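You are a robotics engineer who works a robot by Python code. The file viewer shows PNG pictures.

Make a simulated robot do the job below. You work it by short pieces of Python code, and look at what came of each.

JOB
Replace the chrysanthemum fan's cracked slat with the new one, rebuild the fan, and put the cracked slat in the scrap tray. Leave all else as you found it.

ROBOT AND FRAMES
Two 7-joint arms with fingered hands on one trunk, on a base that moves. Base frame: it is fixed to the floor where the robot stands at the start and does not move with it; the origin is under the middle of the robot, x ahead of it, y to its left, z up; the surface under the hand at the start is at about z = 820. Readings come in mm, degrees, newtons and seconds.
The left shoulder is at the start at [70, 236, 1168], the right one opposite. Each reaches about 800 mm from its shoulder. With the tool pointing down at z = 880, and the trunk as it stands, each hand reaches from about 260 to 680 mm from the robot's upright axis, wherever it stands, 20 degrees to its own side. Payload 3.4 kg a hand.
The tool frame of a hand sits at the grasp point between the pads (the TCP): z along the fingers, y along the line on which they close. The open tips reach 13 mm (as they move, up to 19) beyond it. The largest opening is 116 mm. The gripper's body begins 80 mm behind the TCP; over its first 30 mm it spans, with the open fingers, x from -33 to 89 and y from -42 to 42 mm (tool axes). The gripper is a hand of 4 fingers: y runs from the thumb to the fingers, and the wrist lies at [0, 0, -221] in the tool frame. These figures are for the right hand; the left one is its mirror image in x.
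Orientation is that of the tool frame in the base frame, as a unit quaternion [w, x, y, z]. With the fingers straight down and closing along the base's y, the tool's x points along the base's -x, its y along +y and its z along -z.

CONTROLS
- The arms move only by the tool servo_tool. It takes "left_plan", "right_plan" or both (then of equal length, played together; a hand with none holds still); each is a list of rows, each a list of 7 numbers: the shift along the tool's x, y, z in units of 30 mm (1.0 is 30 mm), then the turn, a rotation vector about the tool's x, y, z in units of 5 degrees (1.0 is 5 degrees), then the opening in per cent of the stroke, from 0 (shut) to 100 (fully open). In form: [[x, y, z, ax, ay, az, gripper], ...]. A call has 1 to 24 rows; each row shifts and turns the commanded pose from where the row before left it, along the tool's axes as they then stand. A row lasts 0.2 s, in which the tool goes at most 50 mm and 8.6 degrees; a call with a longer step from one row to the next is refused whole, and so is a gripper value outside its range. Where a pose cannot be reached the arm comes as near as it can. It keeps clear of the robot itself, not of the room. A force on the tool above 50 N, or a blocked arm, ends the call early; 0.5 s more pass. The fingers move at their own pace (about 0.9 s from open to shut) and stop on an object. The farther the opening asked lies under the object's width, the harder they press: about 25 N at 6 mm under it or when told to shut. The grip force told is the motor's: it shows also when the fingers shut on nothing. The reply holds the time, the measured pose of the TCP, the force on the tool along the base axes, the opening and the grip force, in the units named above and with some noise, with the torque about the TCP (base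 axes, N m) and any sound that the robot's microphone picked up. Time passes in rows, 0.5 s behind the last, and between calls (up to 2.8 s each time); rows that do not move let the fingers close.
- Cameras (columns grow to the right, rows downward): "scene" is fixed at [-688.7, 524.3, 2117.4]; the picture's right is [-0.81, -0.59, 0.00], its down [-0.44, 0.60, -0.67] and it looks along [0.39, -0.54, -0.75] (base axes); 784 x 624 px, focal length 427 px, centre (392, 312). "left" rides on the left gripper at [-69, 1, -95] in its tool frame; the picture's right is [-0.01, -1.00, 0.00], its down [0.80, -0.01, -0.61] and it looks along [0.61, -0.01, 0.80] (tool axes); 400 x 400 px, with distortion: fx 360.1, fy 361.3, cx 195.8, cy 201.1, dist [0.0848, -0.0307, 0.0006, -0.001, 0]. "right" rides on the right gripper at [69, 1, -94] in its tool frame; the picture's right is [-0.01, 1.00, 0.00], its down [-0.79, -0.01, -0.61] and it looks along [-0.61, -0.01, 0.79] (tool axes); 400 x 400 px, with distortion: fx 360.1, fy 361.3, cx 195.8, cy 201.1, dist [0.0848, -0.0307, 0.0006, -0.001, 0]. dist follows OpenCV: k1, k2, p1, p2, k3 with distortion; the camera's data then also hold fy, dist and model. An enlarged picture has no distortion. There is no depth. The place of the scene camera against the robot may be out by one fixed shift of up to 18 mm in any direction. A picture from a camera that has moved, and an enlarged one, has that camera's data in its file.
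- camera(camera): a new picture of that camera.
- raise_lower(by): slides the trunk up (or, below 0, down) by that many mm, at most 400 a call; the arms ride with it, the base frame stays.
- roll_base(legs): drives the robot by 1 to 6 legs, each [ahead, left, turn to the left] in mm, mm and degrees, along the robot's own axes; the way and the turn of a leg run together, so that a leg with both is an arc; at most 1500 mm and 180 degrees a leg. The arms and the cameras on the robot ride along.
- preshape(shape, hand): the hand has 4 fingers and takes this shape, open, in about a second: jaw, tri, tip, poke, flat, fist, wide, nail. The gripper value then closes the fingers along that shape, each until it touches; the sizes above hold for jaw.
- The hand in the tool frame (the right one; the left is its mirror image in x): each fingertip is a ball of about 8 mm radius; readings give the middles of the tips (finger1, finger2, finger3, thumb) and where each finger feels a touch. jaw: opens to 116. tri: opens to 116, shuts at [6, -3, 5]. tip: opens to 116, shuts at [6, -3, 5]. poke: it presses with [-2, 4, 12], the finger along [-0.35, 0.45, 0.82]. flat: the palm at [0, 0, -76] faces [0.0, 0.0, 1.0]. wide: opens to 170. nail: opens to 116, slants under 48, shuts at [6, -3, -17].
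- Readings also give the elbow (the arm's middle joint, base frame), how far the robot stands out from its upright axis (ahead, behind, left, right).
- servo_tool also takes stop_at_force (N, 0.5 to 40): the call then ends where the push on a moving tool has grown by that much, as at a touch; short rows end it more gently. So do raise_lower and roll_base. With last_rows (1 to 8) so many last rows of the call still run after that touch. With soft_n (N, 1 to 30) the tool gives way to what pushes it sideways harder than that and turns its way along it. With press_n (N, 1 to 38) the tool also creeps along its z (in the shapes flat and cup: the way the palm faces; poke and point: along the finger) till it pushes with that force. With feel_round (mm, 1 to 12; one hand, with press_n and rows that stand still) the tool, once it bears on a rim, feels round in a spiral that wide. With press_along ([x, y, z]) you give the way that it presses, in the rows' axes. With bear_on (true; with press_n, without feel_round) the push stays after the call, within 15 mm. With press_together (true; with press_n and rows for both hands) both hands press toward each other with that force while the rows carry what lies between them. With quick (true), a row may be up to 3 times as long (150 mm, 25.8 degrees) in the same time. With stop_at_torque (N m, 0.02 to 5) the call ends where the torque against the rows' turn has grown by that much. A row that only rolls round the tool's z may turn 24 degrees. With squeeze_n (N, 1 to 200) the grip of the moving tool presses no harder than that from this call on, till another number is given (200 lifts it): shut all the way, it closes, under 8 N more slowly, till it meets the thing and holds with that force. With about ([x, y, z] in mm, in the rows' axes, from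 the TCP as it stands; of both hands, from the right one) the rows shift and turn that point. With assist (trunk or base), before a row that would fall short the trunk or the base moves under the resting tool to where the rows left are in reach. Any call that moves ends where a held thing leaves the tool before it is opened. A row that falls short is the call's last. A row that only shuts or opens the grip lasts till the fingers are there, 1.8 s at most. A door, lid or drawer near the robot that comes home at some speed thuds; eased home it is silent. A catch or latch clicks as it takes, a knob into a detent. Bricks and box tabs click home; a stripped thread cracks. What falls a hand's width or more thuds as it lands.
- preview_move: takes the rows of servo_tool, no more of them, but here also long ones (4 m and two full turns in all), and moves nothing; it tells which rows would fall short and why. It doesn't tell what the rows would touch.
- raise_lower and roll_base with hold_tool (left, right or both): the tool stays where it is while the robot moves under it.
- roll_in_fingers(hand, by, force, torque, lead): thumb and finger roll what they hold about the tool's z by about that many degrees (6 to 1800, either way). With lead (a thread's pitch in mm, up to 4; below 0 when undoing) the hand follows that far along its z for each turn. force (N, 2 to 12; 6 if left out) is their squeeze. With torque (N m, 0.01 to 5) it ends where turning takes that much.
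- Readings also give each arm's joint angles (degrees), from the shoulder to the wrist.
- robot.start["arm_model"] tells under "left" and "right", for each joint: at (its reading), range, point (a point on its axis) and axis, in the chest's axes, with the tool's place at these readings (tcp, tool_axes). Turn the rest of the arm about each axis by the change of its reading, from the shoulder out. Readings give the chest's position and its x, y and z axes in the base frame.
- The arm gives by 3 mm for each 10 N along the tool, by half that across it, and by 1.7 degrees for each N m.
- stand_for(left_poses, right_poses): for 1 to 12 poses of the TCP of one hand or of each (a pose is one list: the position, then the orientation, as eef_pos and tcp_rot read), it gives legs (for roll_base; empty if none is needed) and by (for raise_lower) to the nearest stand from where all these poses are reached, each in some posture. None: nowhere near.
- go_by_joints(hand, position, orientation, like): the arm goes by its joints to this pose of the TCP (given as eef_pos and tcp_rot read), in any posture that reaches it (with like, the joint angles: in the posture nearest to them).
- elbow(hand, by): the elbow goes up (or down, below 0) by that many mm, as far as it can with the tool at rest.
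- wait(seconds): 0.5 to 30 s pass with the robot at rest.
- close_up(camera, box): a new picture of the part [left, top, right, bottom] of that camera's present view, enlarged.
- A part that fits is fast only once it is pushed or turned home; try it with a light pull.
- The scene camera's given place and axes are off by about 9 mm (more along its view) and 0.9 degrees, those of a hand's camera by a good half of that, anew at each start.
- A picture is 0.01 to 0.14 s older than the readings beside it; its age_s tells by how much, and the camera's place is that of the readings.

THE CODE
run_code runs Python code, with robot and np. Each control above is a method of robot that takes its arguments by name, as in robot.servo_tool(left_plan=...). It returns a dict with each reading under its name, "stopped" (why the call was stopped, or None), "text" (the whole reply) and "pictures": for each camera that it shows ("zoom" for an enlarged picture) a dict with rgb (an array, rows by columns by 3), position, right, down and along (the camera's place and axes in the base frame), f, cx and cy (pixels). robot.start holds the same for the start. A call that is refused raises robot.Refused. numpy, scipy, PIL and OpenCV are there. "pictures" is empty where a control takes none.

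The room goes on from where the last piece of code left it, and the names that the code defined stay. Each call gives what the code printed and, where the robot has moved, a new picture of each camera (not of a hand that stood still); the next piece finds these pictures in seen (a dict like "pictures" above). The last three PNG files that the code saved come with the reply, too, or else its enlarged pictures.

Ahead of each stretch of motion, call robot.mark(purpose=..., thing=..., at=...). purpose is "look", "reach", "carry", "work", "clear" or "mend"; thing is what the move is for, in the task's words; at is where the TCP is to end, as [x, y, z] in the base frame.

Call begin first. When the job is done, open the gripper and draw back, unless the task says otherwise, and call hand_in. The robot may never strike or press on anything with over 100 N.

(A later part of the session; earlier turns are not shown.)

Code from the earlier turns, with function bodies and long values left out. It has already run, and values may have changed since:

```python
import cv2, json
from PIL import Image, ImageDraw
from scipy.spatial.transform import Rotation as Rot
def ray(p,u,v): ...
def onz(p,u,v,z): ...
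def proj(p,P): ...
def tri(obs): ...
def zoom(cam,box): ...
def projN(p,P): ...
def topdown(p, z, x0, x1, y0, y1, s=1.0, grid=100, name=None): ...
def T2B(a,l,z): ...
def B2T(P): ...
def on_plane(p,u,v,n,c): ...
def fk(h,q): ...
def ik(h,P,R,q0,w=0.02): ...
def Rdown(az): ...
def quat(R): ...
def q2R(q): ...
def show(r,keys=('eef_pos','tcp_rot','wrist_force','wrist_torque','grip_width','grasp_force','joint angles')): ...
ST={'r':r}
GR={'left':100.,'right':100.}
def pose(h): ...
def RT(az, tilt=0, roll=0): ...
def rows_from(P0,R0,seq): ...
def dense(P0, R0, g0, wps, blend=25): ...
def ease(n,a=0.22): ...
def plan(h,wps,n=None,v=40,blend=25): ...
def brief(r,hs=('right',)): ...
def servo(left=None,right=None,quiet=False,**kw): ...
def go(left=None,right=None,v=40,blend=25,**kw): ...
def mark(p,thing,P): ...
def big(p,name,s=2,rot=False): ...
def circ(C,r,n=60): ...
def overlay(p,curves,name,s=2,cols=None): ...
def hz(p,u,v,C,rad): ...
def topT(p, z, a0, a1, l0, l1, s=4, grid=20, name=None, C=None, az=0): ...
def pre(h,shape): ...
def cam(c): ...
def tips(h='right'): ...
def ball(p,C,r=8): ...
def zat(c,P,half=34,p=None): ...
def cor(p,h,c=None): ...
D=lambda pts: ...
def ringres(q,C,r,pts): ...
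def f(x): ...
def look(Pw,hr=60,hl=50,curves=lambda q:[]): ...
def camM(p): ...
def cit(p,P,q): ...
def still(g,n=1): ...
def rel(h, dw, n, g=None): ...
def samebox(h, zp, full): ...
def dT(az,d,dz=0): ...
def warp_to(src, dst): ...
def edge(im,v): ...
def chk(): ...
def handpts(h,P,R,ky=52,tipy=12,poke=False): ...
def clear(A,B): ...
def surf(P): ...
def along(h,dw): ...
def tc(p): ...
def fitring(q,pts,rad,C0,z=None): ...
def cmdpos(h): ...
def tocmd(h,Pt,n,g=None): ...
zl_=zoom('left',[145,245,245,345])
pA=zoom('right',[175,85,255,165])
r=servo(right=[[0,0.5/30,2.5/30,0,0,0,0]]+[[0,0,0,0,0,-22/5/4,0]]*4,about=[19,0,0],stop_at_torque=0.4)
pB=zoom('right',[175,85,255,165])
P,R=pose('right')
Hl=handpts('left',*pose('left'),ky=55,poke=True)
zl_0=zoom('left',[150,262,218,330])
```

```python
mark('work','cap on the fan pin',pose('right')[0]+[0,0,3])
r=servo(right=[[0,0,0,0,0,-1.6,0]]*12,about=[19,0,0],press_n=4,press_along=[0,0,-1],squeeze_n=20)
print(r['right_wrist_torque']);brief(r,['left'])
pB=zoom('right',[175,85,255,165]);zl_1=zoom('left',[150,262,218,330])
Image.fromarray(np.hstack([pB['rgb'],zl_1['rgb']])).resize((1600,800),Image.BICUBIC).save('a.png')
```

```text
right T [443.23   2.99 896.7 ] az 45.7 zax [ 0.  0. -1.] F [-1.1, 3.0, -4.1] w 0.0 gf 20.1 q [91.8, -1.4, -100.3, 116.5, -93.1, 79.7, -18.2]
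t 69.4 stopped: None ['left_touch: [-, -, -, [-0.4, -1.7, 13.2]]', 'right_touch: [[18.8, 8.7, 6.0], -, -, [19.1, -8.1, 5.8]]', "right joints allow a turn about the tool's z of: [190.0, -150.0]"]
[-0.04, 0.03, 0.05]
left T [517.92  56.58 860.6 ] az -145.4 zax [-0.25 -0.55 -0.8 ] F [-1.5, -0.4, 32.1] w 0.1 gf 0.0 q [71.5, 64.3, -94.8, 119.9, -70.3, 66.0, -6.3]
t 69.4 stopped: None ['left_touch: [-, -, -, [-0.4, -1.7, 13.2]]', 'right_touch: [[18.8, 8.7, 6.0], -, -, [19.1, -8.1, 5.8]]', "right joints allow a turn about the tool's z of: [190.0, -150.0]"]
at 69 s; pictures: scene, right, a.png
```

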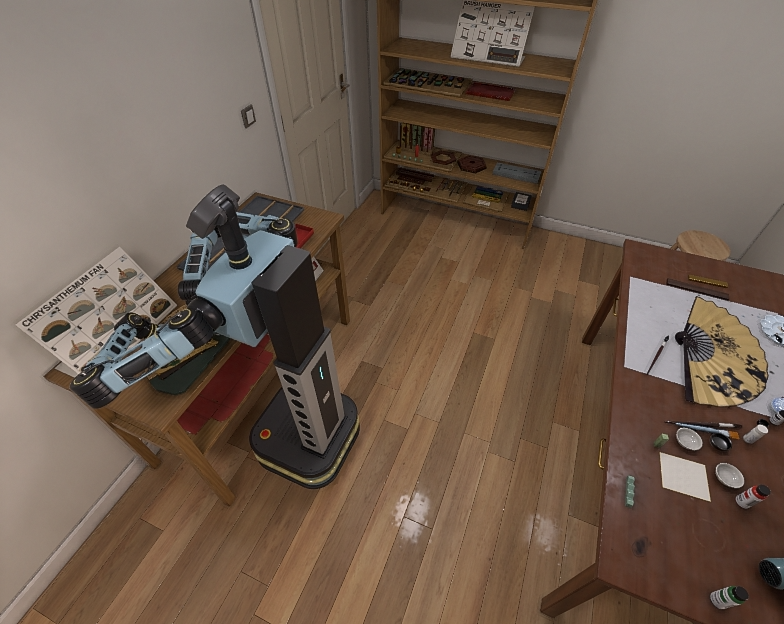

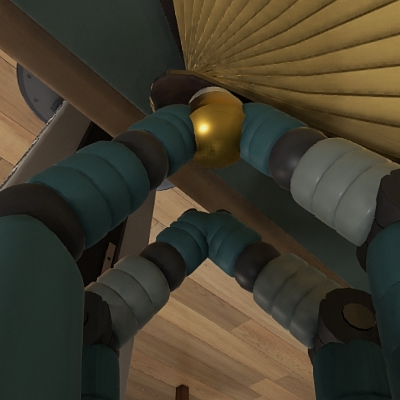

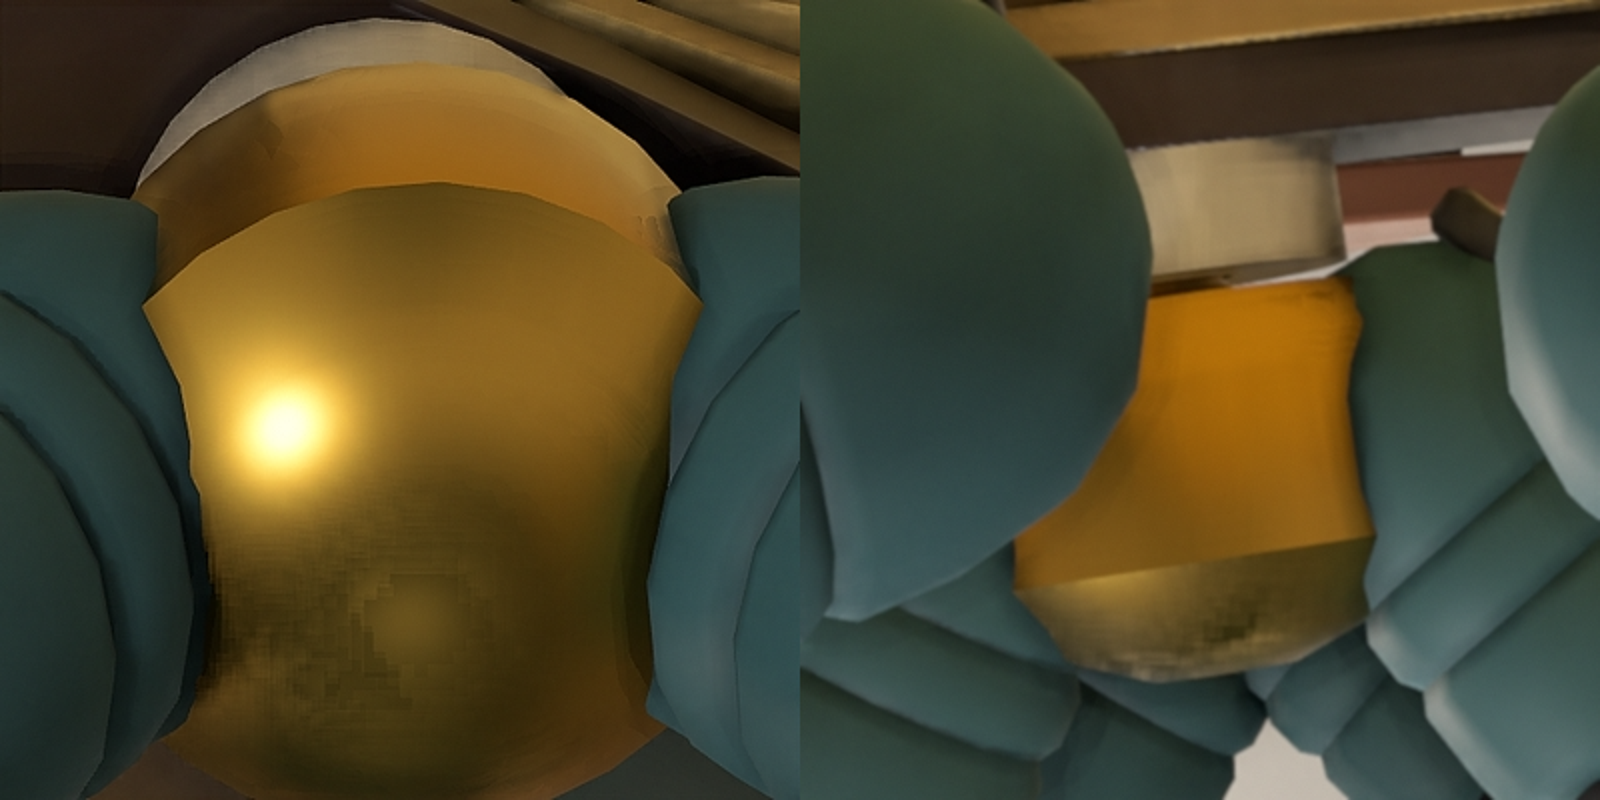

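```python
import glob,os
fs=sorted(glob.glob('*_zoom.png'));print(fs[-14:])
A=warp_to(zl_,zl_1);B=zl_0['rgb'];Cc=zl_1['rgb']
def crop(im): return cv2.resize(im[40:340,200:330],None,fx=4,fy=4,interpolation=cv2.INTER_CUBIC)
Image.fromarray(np.hstack([crop(A),crop(B),crop(Cc)])).save('a.png')
z1=zoom('scene',[100,318,140,350]);Image.fromarray(z1['rgb']).save('b.png')
```

```text
[]
at 69 s; pictures: a.png, b.png
```

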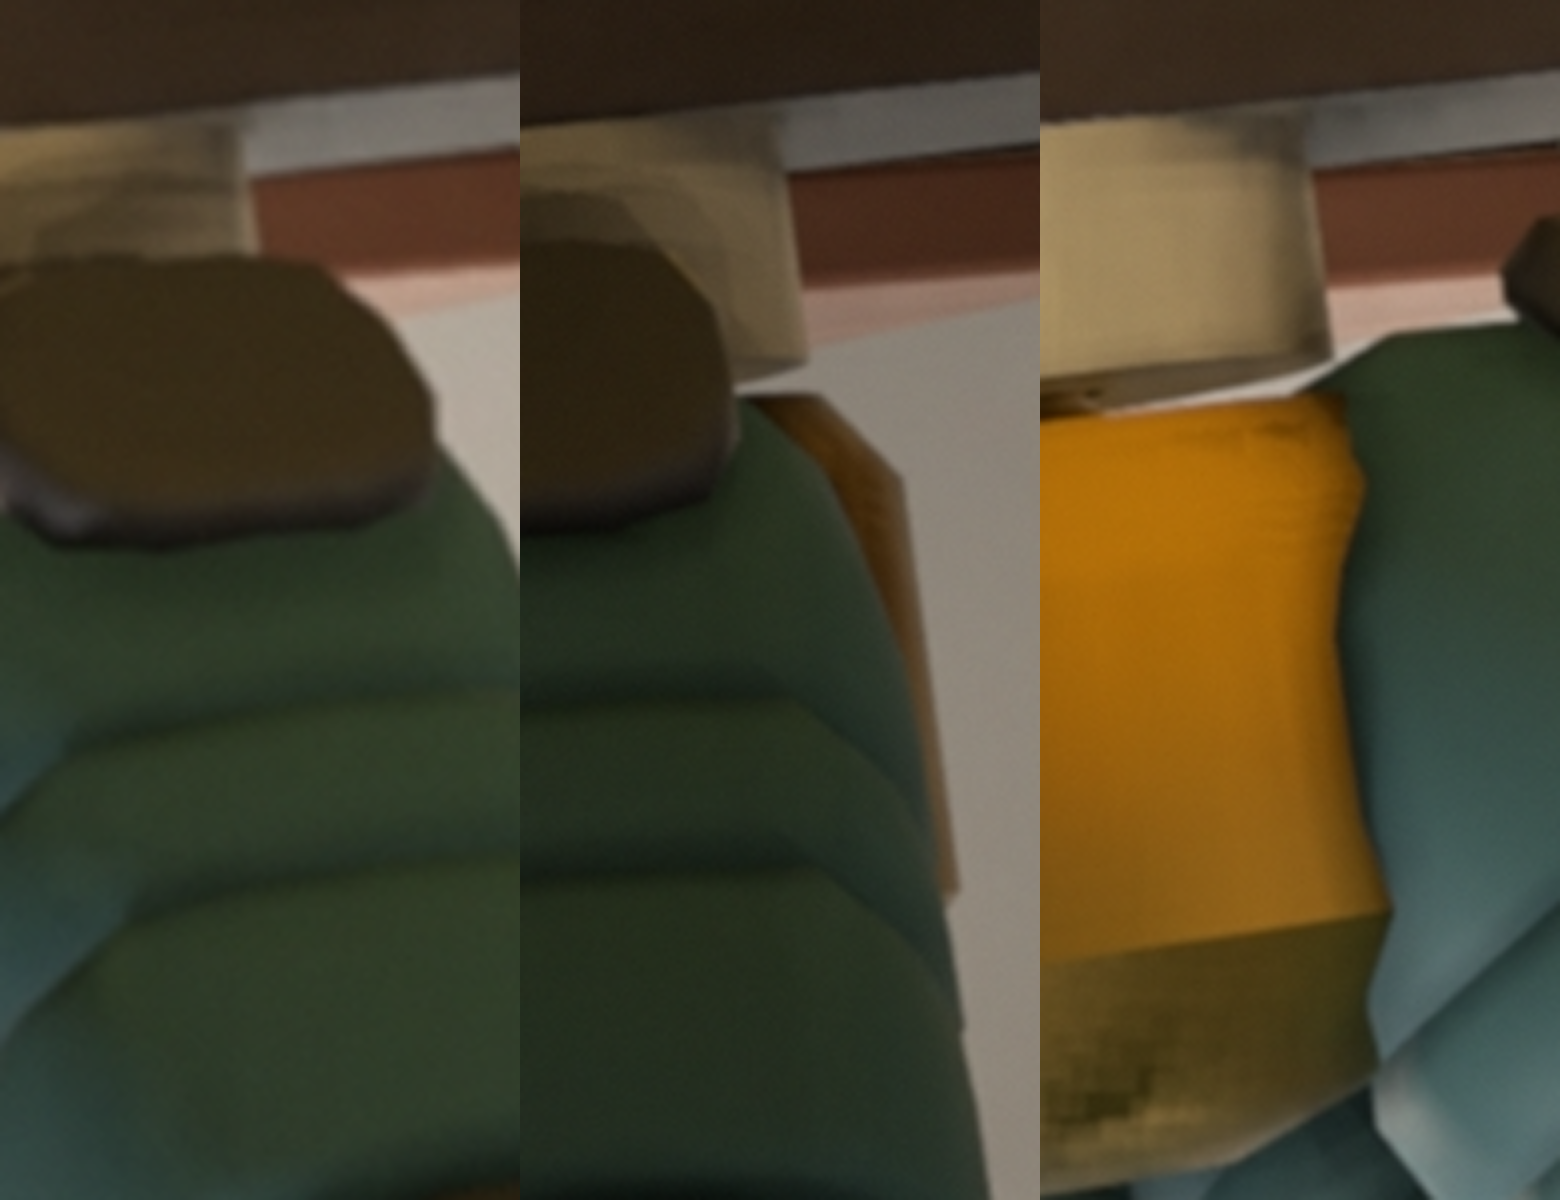

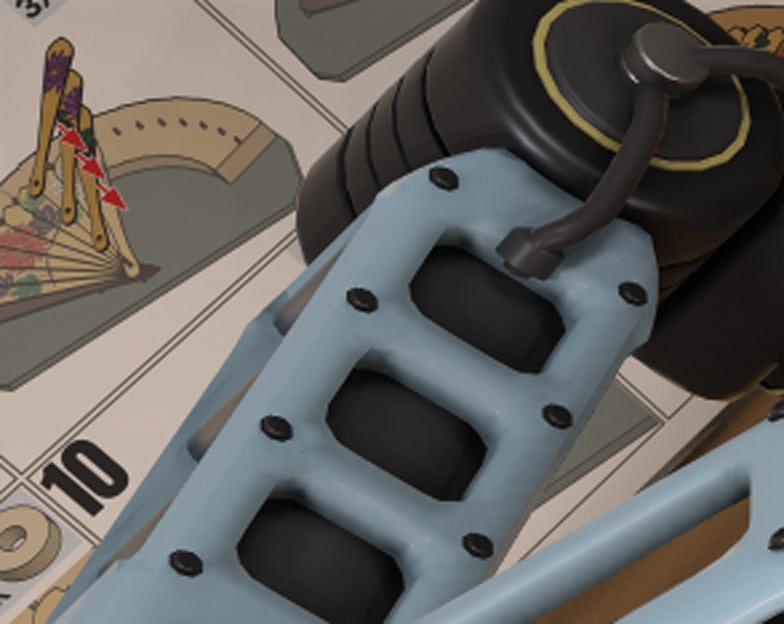

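```python
P,R=pose('right');Hl=handpts('left',*pose('left'),ky=55,poke=True)
cl=[]
for ang in (-120,-130,-142):
    Rn=Rot.from_euler('z',ang,degrees=True).as_matrix()@R;Pn=P+R@[19,0,0]-Rn@[19,0,0]
    cl.append(round(clear(Hl,handpts('right',Pn,Rn)),1))
print(cl)
if min(cl)>8:
    mark('work','cap on the fan pin',Pn)
    r=servo(right=[[0,0,0,0,0,142/5/8,0]]*8+still(0,2),about=[19,0,0])
    P,R=pose('right');print(r['right_wrist_torque'],'about cap',r['right_wrist_torque'][2]-np.cross(R@[.019,0,0],r['right_wrist_force'])[2])
    pB=zoom('right',[175,85,255,165]);zl_2=zoom('left',[150,262,218,330])
    Image.fromarray(np.hstack([pB['rgb'],zl_2['rgb']])).resize((1600,800),Image.BICUBIC).save('a.png')
```

```text
[np.float64(20.9), np.float64(17.9), np.float64(14.0)]
Traceback (most recent call last):
  File "code51", line 10, in <module>
    r=servo(right=[[0,0,0,0,0,142/5/8,0]]*8+still(0,2),about=[19,0,0])
  File "code11", line 56, in servo
    r=robot.servo_tool(**a,**kw);ST['r']=r
Refused: row 1 steps farther than a row can; nothing moved
at 69 s; pictures: scene
```

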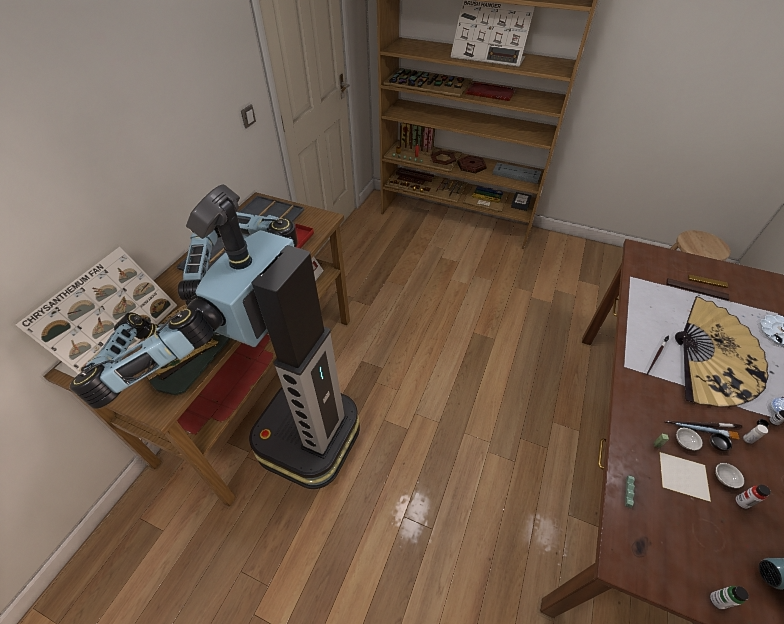

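```python
r=servo(right=[[0,0,0,0,0,142/5/17,0]]*17+still(0,2),about=[19,0,0])
P,R=pose('right');print(r['right_wrist_torque'],'about cap',r['right_wrist_torque'][2]-np.cross(R@[.019,0,0],r['right_wrist_force'])[2])
pB=zoom('right',[175,85,255,165]);zl_2=zoom('left',[150,262,218,330])
Image.fromarray(np.hstack([pB['rgb'],zl_2['rgb']])).resize((1600,800),Image.BICUBIC).save('a.png')
```

```text
right T [457.48  34.23 897.  ] az -96.3 zax [-0.  0. -1.] F [3.5, 0.6, -3.0] w 0.0 gf 20.0 q [88.4, -6.2, -98.1, 107.4, -94.2, 82.9, 119.8]
t 73.6 stopped: None ['left_touch: [-, -, -, [0.1, -1.7, 12.7]]', 'right_touch: [[18.8, 9.4, 5.3], -, -, [18.4, -7.5, 6.4]]', "right joints allow a turn about the tool's z of: [50.0, -290.0]"]
[0.03, -0.01, 0.07] about cap 0.0026492301353313735
at 74 s; pictures: scene, right, a.png
```

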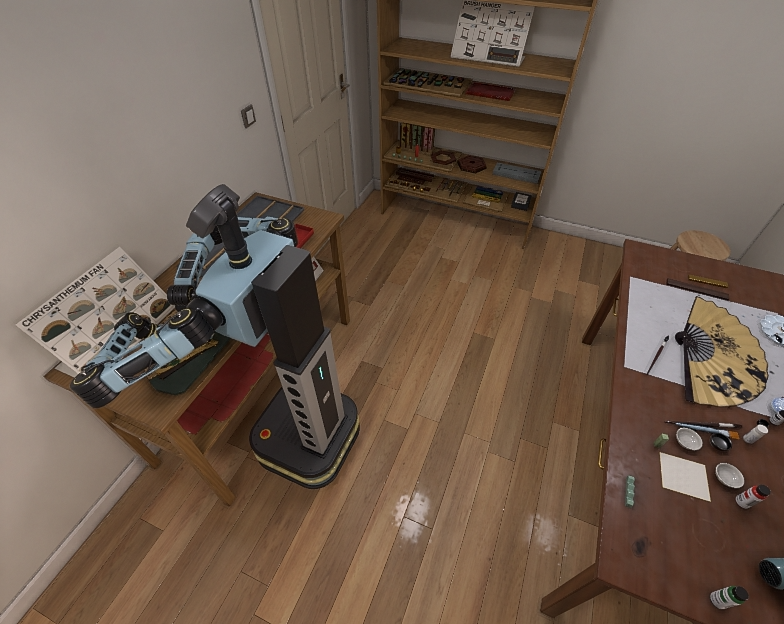

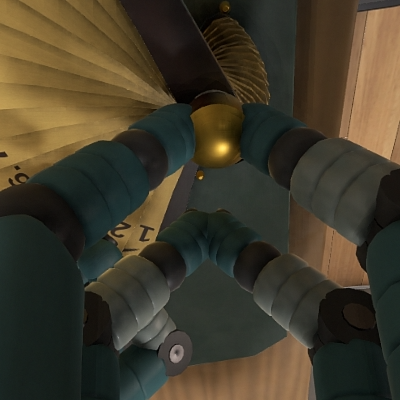

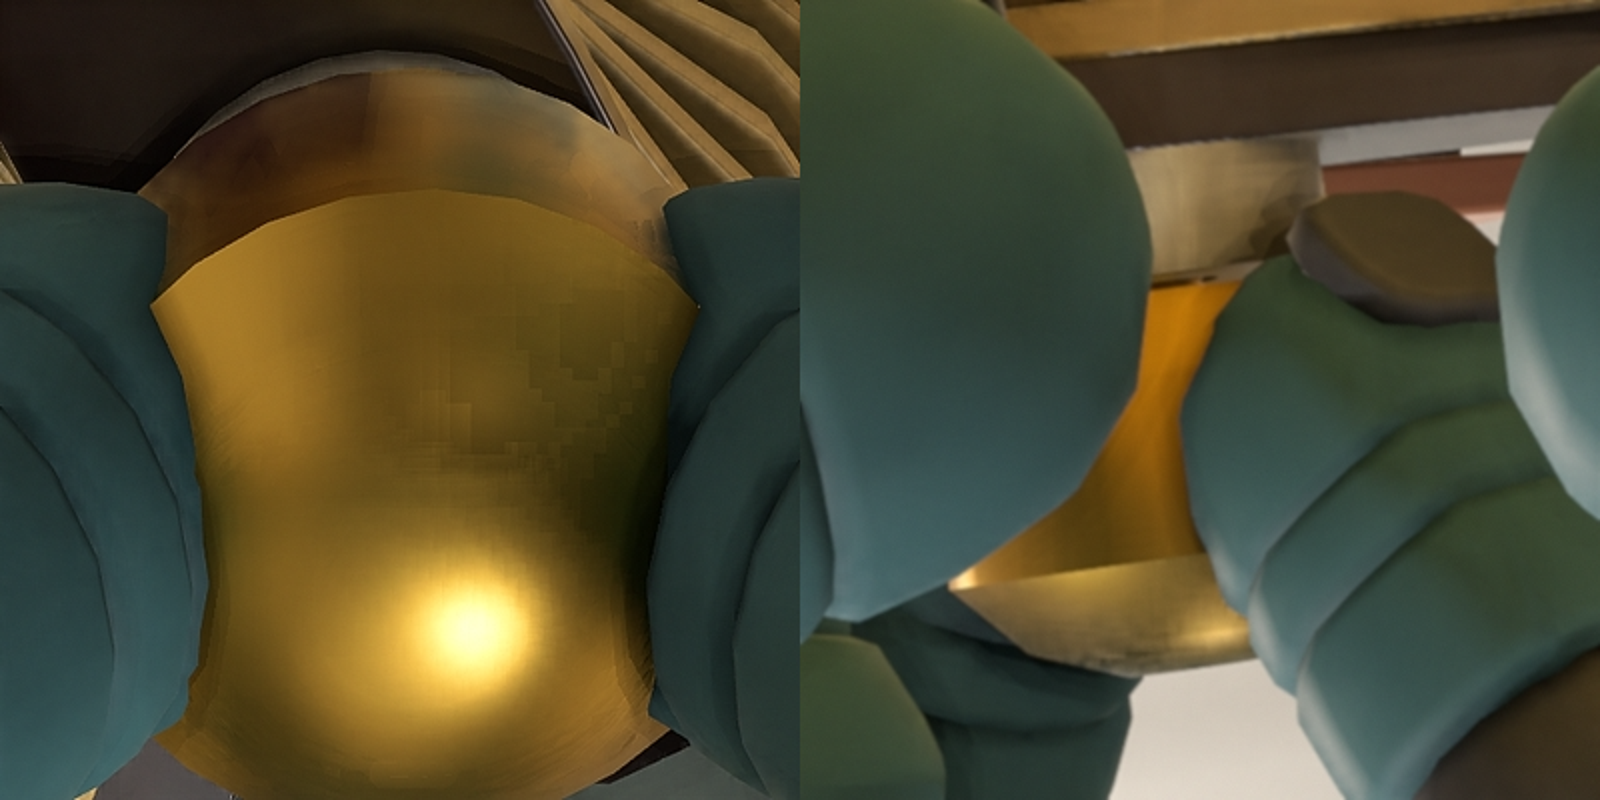

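```python
def vedge(im,u0,u1,v0,v1,ch,sign):
    out=[]
    for u in range(u0,u1,4):
        g=im[:,u:u+4].astype(float).mean(1);s_=g@np.array(ch,float);d=sign*np.gradient(cv2.GaussianBlur(s_[:,None],(1,5),1)[:,0])
        k=v0+np.argmax(d[v0:v1]);den=d[k-1]-2*d[k]+d[k+1];out.append(round(k+0.5*(d[k-1]-d[k+1])/den,2))
    return out
for n,p in (('+22',zl_0),('+118',zl_1),('-24',zl_2)):
    im=p['rgb'];print(n,'rimL',vedge(im,88,108,285,305,[1,-1,0],-1),'rim',vedge(im,120,200,270,300,[1,-1,0],-1)[::3],'bottom',vedge(im,182,210,138,155,[1,0,-1],1),'guard',vedge(im,280,340,55,72,[1,1,1],1)[::4])
Image.fromarray(np.hstack([cv2.resize(p['rgb'][260:350,60:220],None,fx=4,fy=4,interpolation=cv2.INTER_CUBIC) for p in(zl_2,zl_0,zl_1)])).save('a.png')
```

```text
+22 rimL [np.float64(307.52), np.float64(303.98), np.float64(303.87), np.float64(297.5), np.float64(299.7)] rim [np.float64(273.64), np.float64(279.91), np.float64(275.93), np.float64(271.43), np.float64(283.53), np.float64(271.82), np.float64(273.37)] bottom [np.float64(143.22), np.float64(142.69), np.float64(149.78), np.float64(153.93), np.float64(146.35), np.float64(147.15), np.float64(142.88)] guard [np.float64(62.78), np.float64(61.09), np.float64(59.43), np.float64(57.79)]
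+118 rimL [np.float64(295.35), np.float64(299.78), np.float64(302.31), np.float64(299.76), np.float64(297.08)] rim [np.float64(292.85), np.float64(290.94), np.float64(299.32), np.float64(299.45), np.float64(292.14), np.float64(283.68), np.float64(281.5)] bottom [np.float64(147.43), np.float64(146.86), np.float64(146.19), np.float64(145.65), np.float64(145.05), np.float64(144.5), np.float64(144.06)] guard [np.float64(62.22), np.float64(60.81), np.float64(59.07), np.float64(57.2)]
-24 rimL [np.float64(292.84), np.float64(292.34), np.float64(291.53), np.float64(290.54), np.float64(290.98)] rim [np.float64(294.36), np.float64(298.49), np.float64(293.82), np.float64(298.65), np.float64(291.07), np.float64(277.96), np.float64(276.99)] bottom [np.float64(143.72), np.float64(143.09), np.float64(142.62), np.float64(142.09), np.float64(141.71), np.float64(141.26), np.float64(141.14)] guard [np.float64(62.1), np.float64(60.39), np.float64(58.81), np.float64(57.1)]
at 74 s; pictures: a.png
```

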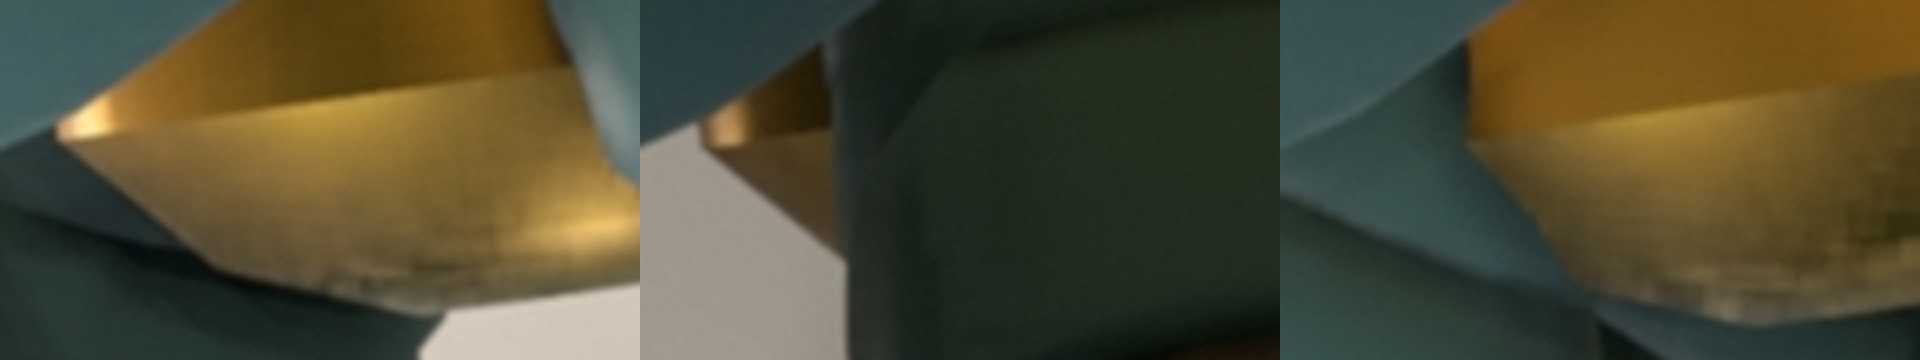

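```python
mark('clear','fan slats',T2B(498,145,935))
r=servo(right=still(26,1))
PLo,RLo=T2B(498,147,936),RT(-108,35)
P,R=pose('left')
r=go(left=[(P+dT(35,12,26),R,100),(PLo,RLo,100)],v=22,blend=12)
r=pre('left','jaw')
```

```text
right T [457.28  34.68 897.1 ] az -96.1 zax [ 0. -0. -1.] F [0.2, 0.0, -0.5] w 31.5 gf 0.0 q [88.3, -6.3, -98.1, 107.2, -94.1, 82.9, 119.4]
t 75.8 stopped: None ['left_touch: [-, -, -, [0.0, -2.7, 12.6]]', "right joints allow a turn about the tool's z of: [50.0, -290.0]"]
left T [498.17 146.56 926.1 ] az -108.0 zax [-0.06 -0.56 -0.83] F [-0.7, 0.7, -0.3] w 0.1 gf 0.1 q [75.5, 95.2, -88.9, 135.1, -65.0, 68.7, 13.7]
t 78.6 stopped: None ["left joints allow a turn about the tool's z of: [180.0, -160.0]"]
jaw 113.6 [[-19.1, 62.2, 5.1], [18.5, 63.3, 5.9], [19.5, -62.8, 6.1], [-18.0, -62.2, 6.0]]
at 80 s; pictures: scene, right, left
```

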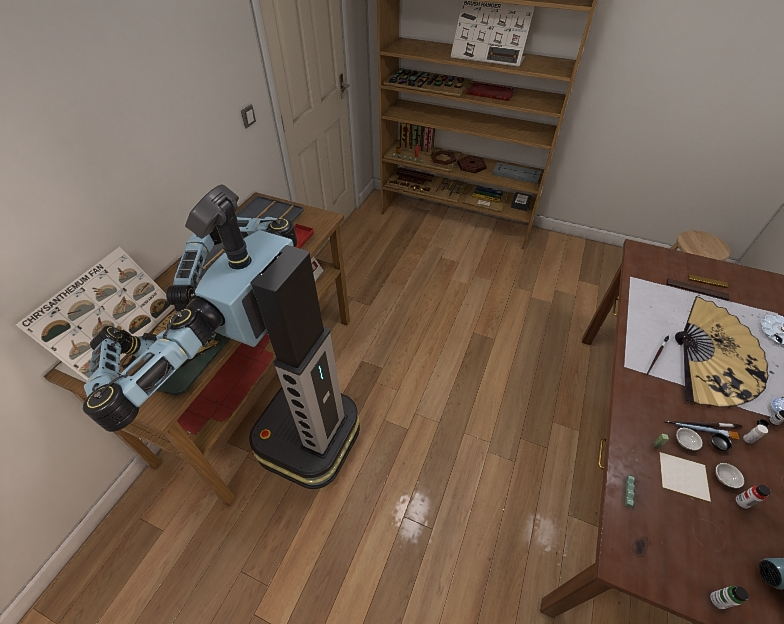

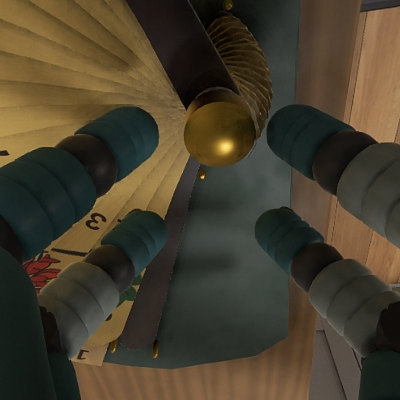

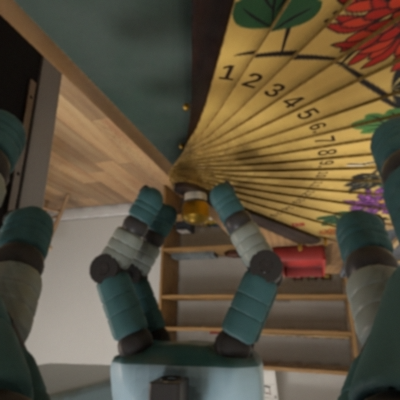

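```python
def cpose(h): return cmdpos(h),pose(h)[1]
def plan(h,wps,n=None,v=40,blend=25,start=None):
    P0,R0=start or cpose(h);P,Q,G,L=dense(P0,R0,GR[h],wps,blend)
    if n is None:
        n=1
        while np.diff(np.r_[0,ease(n)]).max()*L>v:n+=1
    idx=ease(n)*599;x=np.arange(600)
    f=lambda X:np.stack([np.interp(idx,x,X[:,j]) for j in range(X.shape[1])],1)
    seq=list(zip(f(P),Rot.from_quat(f(Q)).as_matrix(),np.interp(idx,x,G)))
    return rows_from(P0,R0,seq)
def go(left=None,right=None,v=40,blend=25,**kw):
    if not(left and right):
        h='left' if left else 'right';return servo(**{h:plan(h,left or right,v=v,blend=blend)},**kw)
    n=max(len(plan(h,w,v=v,blend=blend)) for h,w in(('left',left),('right',right)))
    return servo(plan('left',left,n,blend=blend),plan('right',right,n,blend=blend),**kw)
mark('work','cap on the fan pin',pose('right')[0])
r=pre('right','tip')
TG=np.array([19.2,-0.2,-2.0])
a5=zoom('right',[160,70,280,190]);overlay(tc(a5),[circ(TG,10)],'a.png')
LB=[160,165,228,233]
L0=zoom('left',LB);big(L0,'b.png')
print(B2T(cmdpos('right')),B2T(pose('right')[0]))
```

```text
tip 114.8 [[19.5, 63.6, 5.3], [-18.7, 64.9, 4.4], [-18.8, -65.1, 4.9], [19.7, -64.6, 5.3]]
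[458.96  34.35 895.97] [458.92  35.14 895.8 ]
at 80 s; pictures: scene, right, a.png, b.png
```

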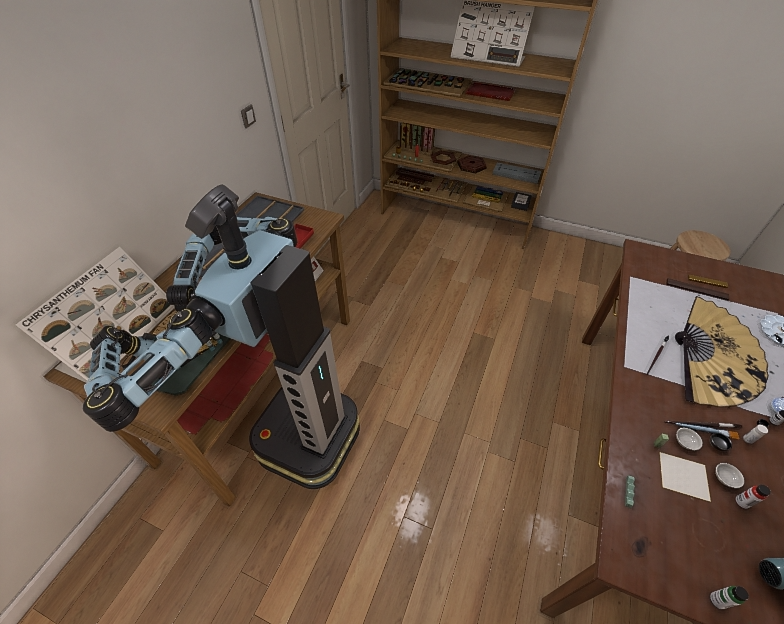

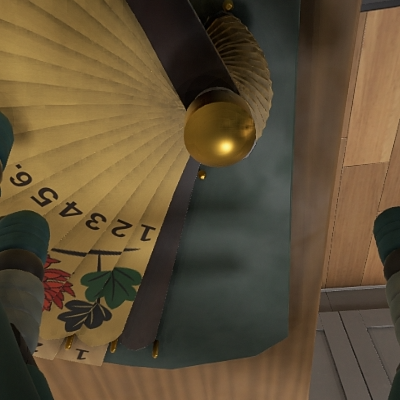

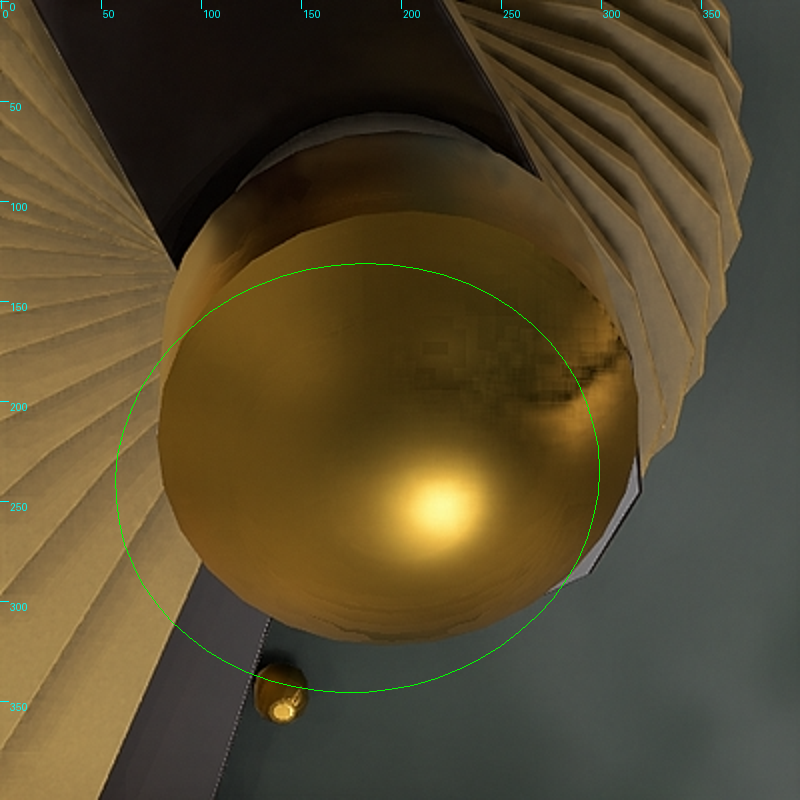

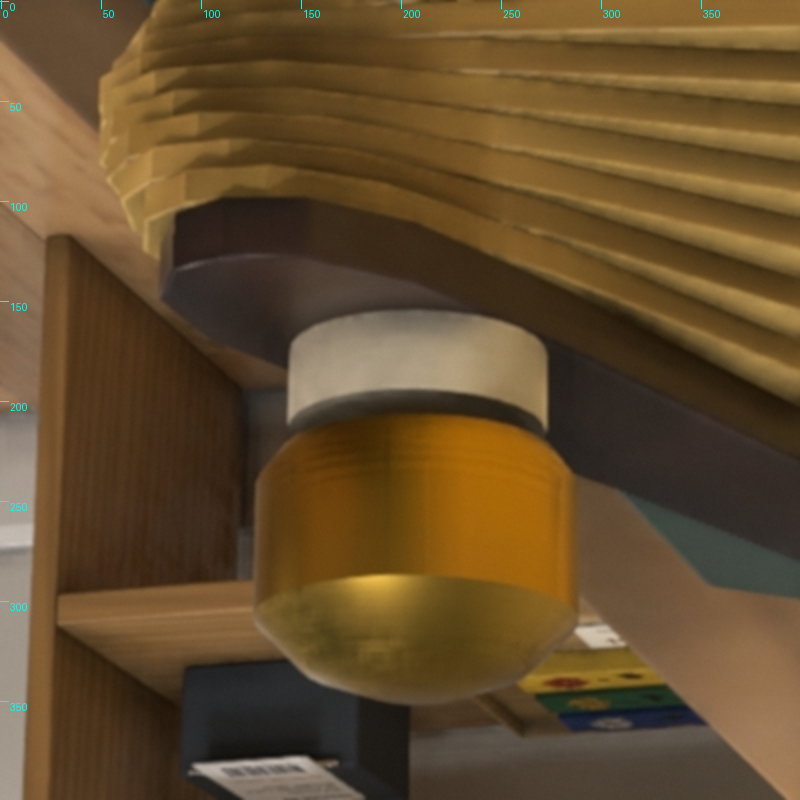

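```python
C,e=fitring(tc(a5),D([(158,432),(638,422),(405,211),(395,643)]),10.04,np.array([20,1,-1.]));print(C,e)
d=C-TG
r=servo(right=[[*(d/90).tolist(),0,0,0,g] for g in(70,40,28)]+still(28,1))
a5=zoom('right',[160,70,280,190]);overlay(tc(a5),[circ(TG,10)],'a.png')
```

```text
[20.27  1.59  0.37] [-0. -0.  0.  0.]
right T [456.67  33.79 894.1 ] az -96.1 zax [-0. -0. -1.] F [-0.5, -0.7, 0.2] w 31.1 gf 0.0 q [88.2, -6.0, -98.5, 108.1, -94.5, 82.6, 120.2]
t 82.7 stopped: None ["right joints allow a turn about the tool's z of: [50.0, -290.0]"]
at 83 s; pictures: scene, right, a.png
```

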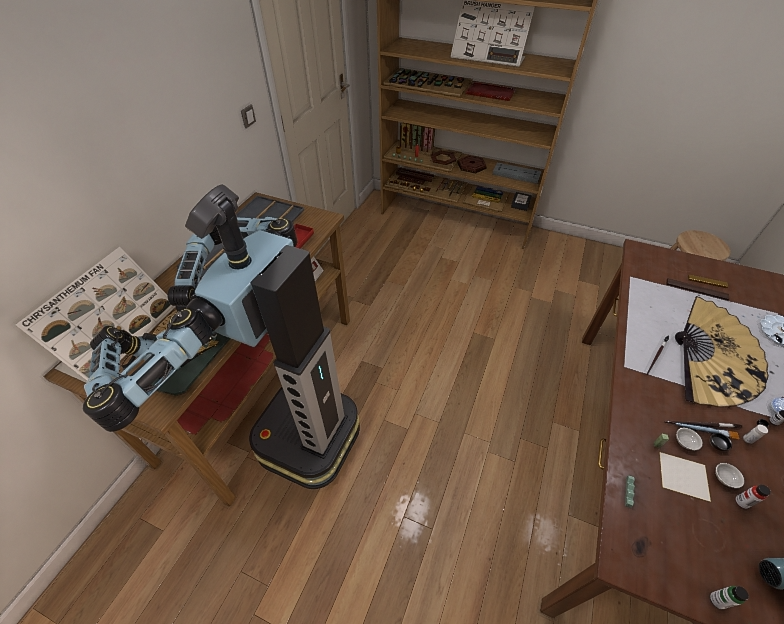

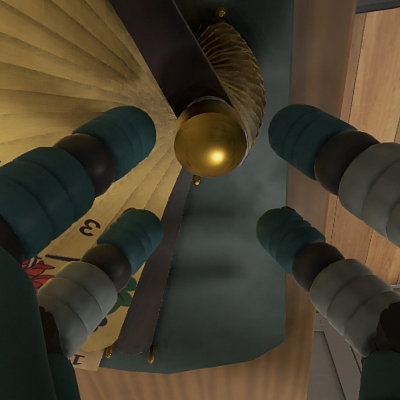

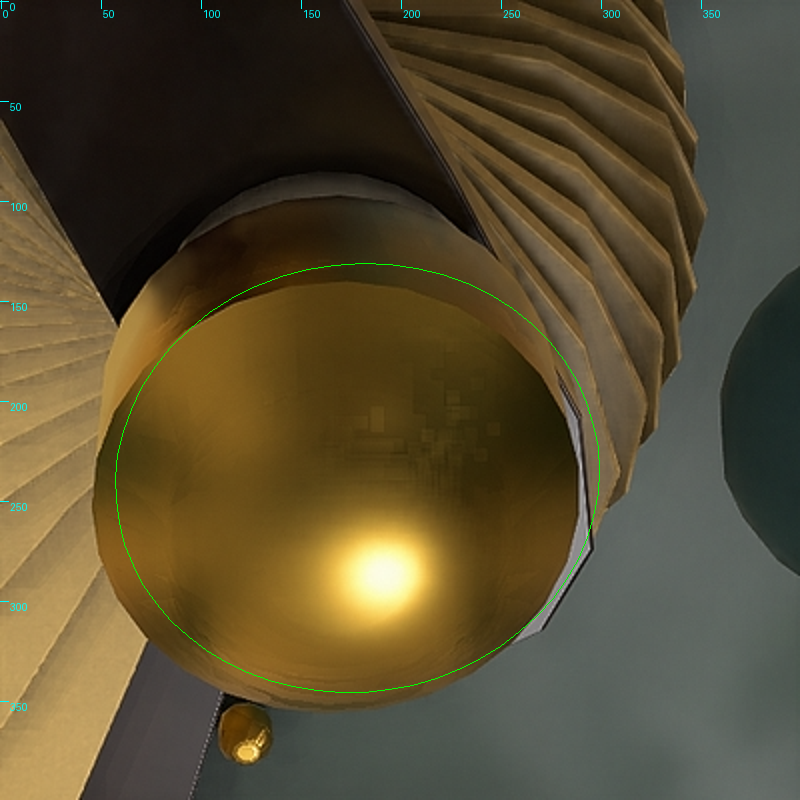

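```python
r=servo(right=[[-0.5/30,-0.5/30,0,0,0,0,28]])
a5=zoom('right',[160,70,280,190]);overlay(tc(a5),[circ(TG,10)],'b.png')
mark('work','cap on the fan pin',pose('right')[0]+[0,0,1.5])
r=robot.roll_in_fingers(hand='right',by=-720,lead=-0.7,force=5);ST['r']=r;brief(r);print(r['right_fingertips'])
L1=zoom('left',LB)
Image.fromarray(np.hstack([L0['rgb'],L1['rgb']])).resize((1600,800),Image.BICUBIC).save('a.png')
```

```text
right T [456.7   33.48 894.4 ] az -96.1 zax [ 0. -0. -1.] F [0.0, 0.0, 0.4] w 31.9 gf 0.0 q [88.2, -6.0, -98.5, 108.2, -94.5, 82.7, 120.2]
t 82.9 stopped: None ["right joints allow a turn about the tool's z of: [50.0, -290.0]"]
right T [455.84  26.4  894.  ] az -9.5 zax [-0. -0. -1.] F [0.8, 0.6, 0.6] w 0.0 gf 5.4 q [90.5, -5.1, -99.6, 109.4, -92.7, 80.9, 33.7]
t 95.0 stopped: the grip shut on nothing ['fingers rolled: -81.0', 'strokes: 2', 'stopped: the grip shut on nothing']
[[19.3, 6.9, 5.1], [-18.6, 6.3, 4.2], [-18.6, -6.6, 3.6], [18.9, -5.0, 4.6]]
at 95 s; pictures: scene, right, b.png, a.png
```

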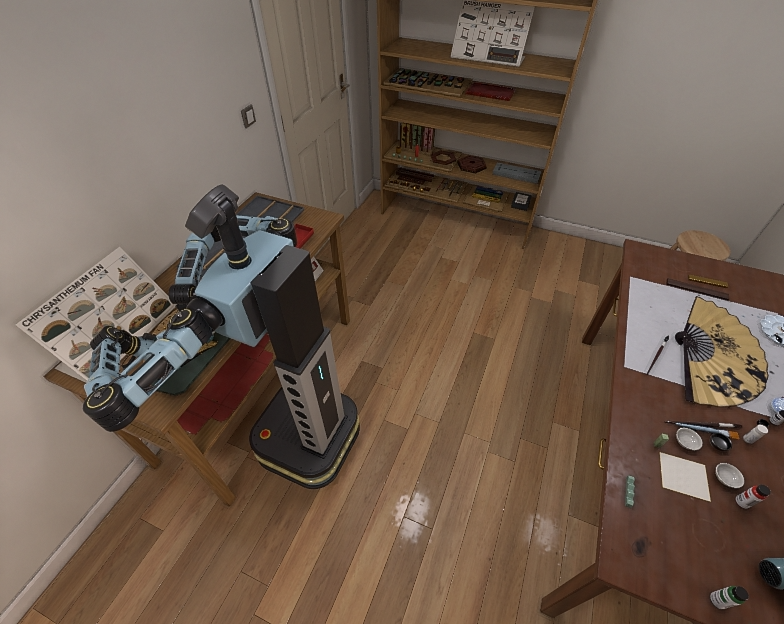

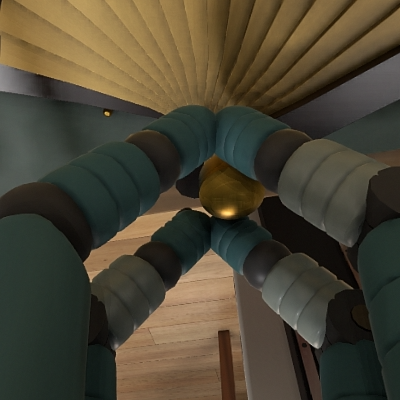

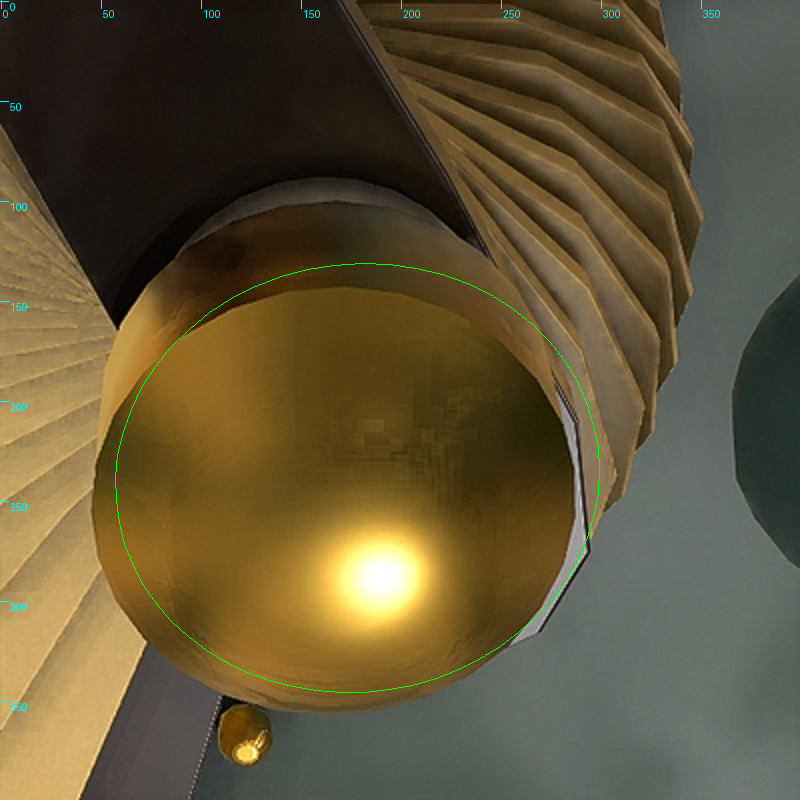

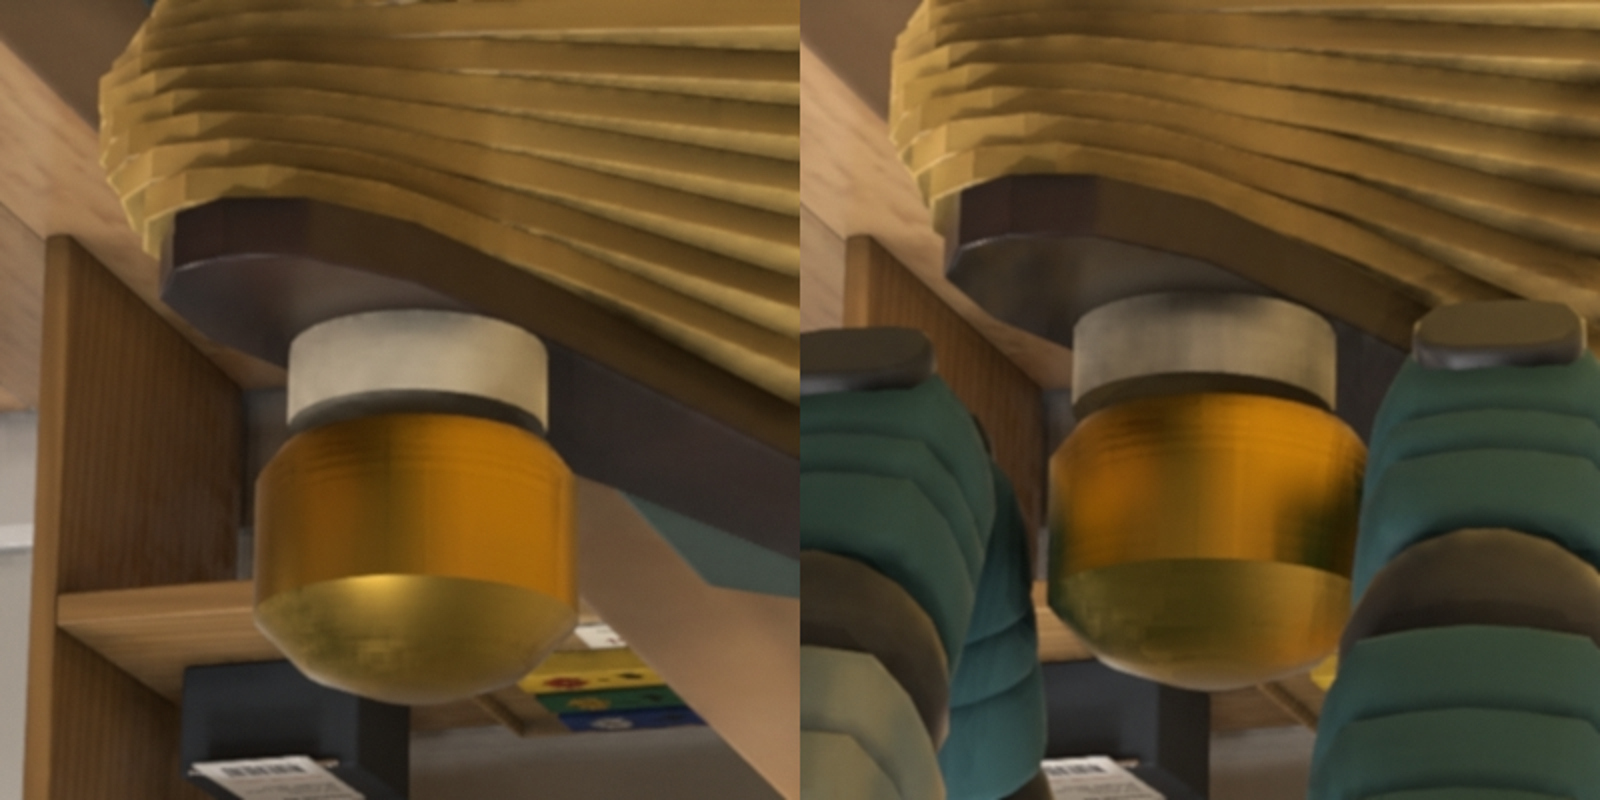

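```python
mark('mend','cap on the fan pin',pose('right')[0])
r=servo(right=still(45,1))
a5=zoom('right',[175,130,295,250]);big(a5,'a.png')
z=zoom('left',[150,80,260,190]);big(z,'b.png')
print(B2T(cmdpos('right')),B2T(pose('right')[0]))
```

```text
right T [455.84  26.4  894.  ] az -9.5 zax [-0. -0. -1.] F [-0.8, 0.5, 0.3] w 51.0 gf 0.0 q [90.5, -5.1, -99.6, 109.4, -92.7, 80.9, 33.7]
t 96.0 stopped: None ["right joints allow a turn about the tool's z of: [140.0, -200.0]"]
[457.54  27.02 894.32] [455.84  26.4  894.  ]
at 96 s; pictures: scene, right, a.png, b.png
```

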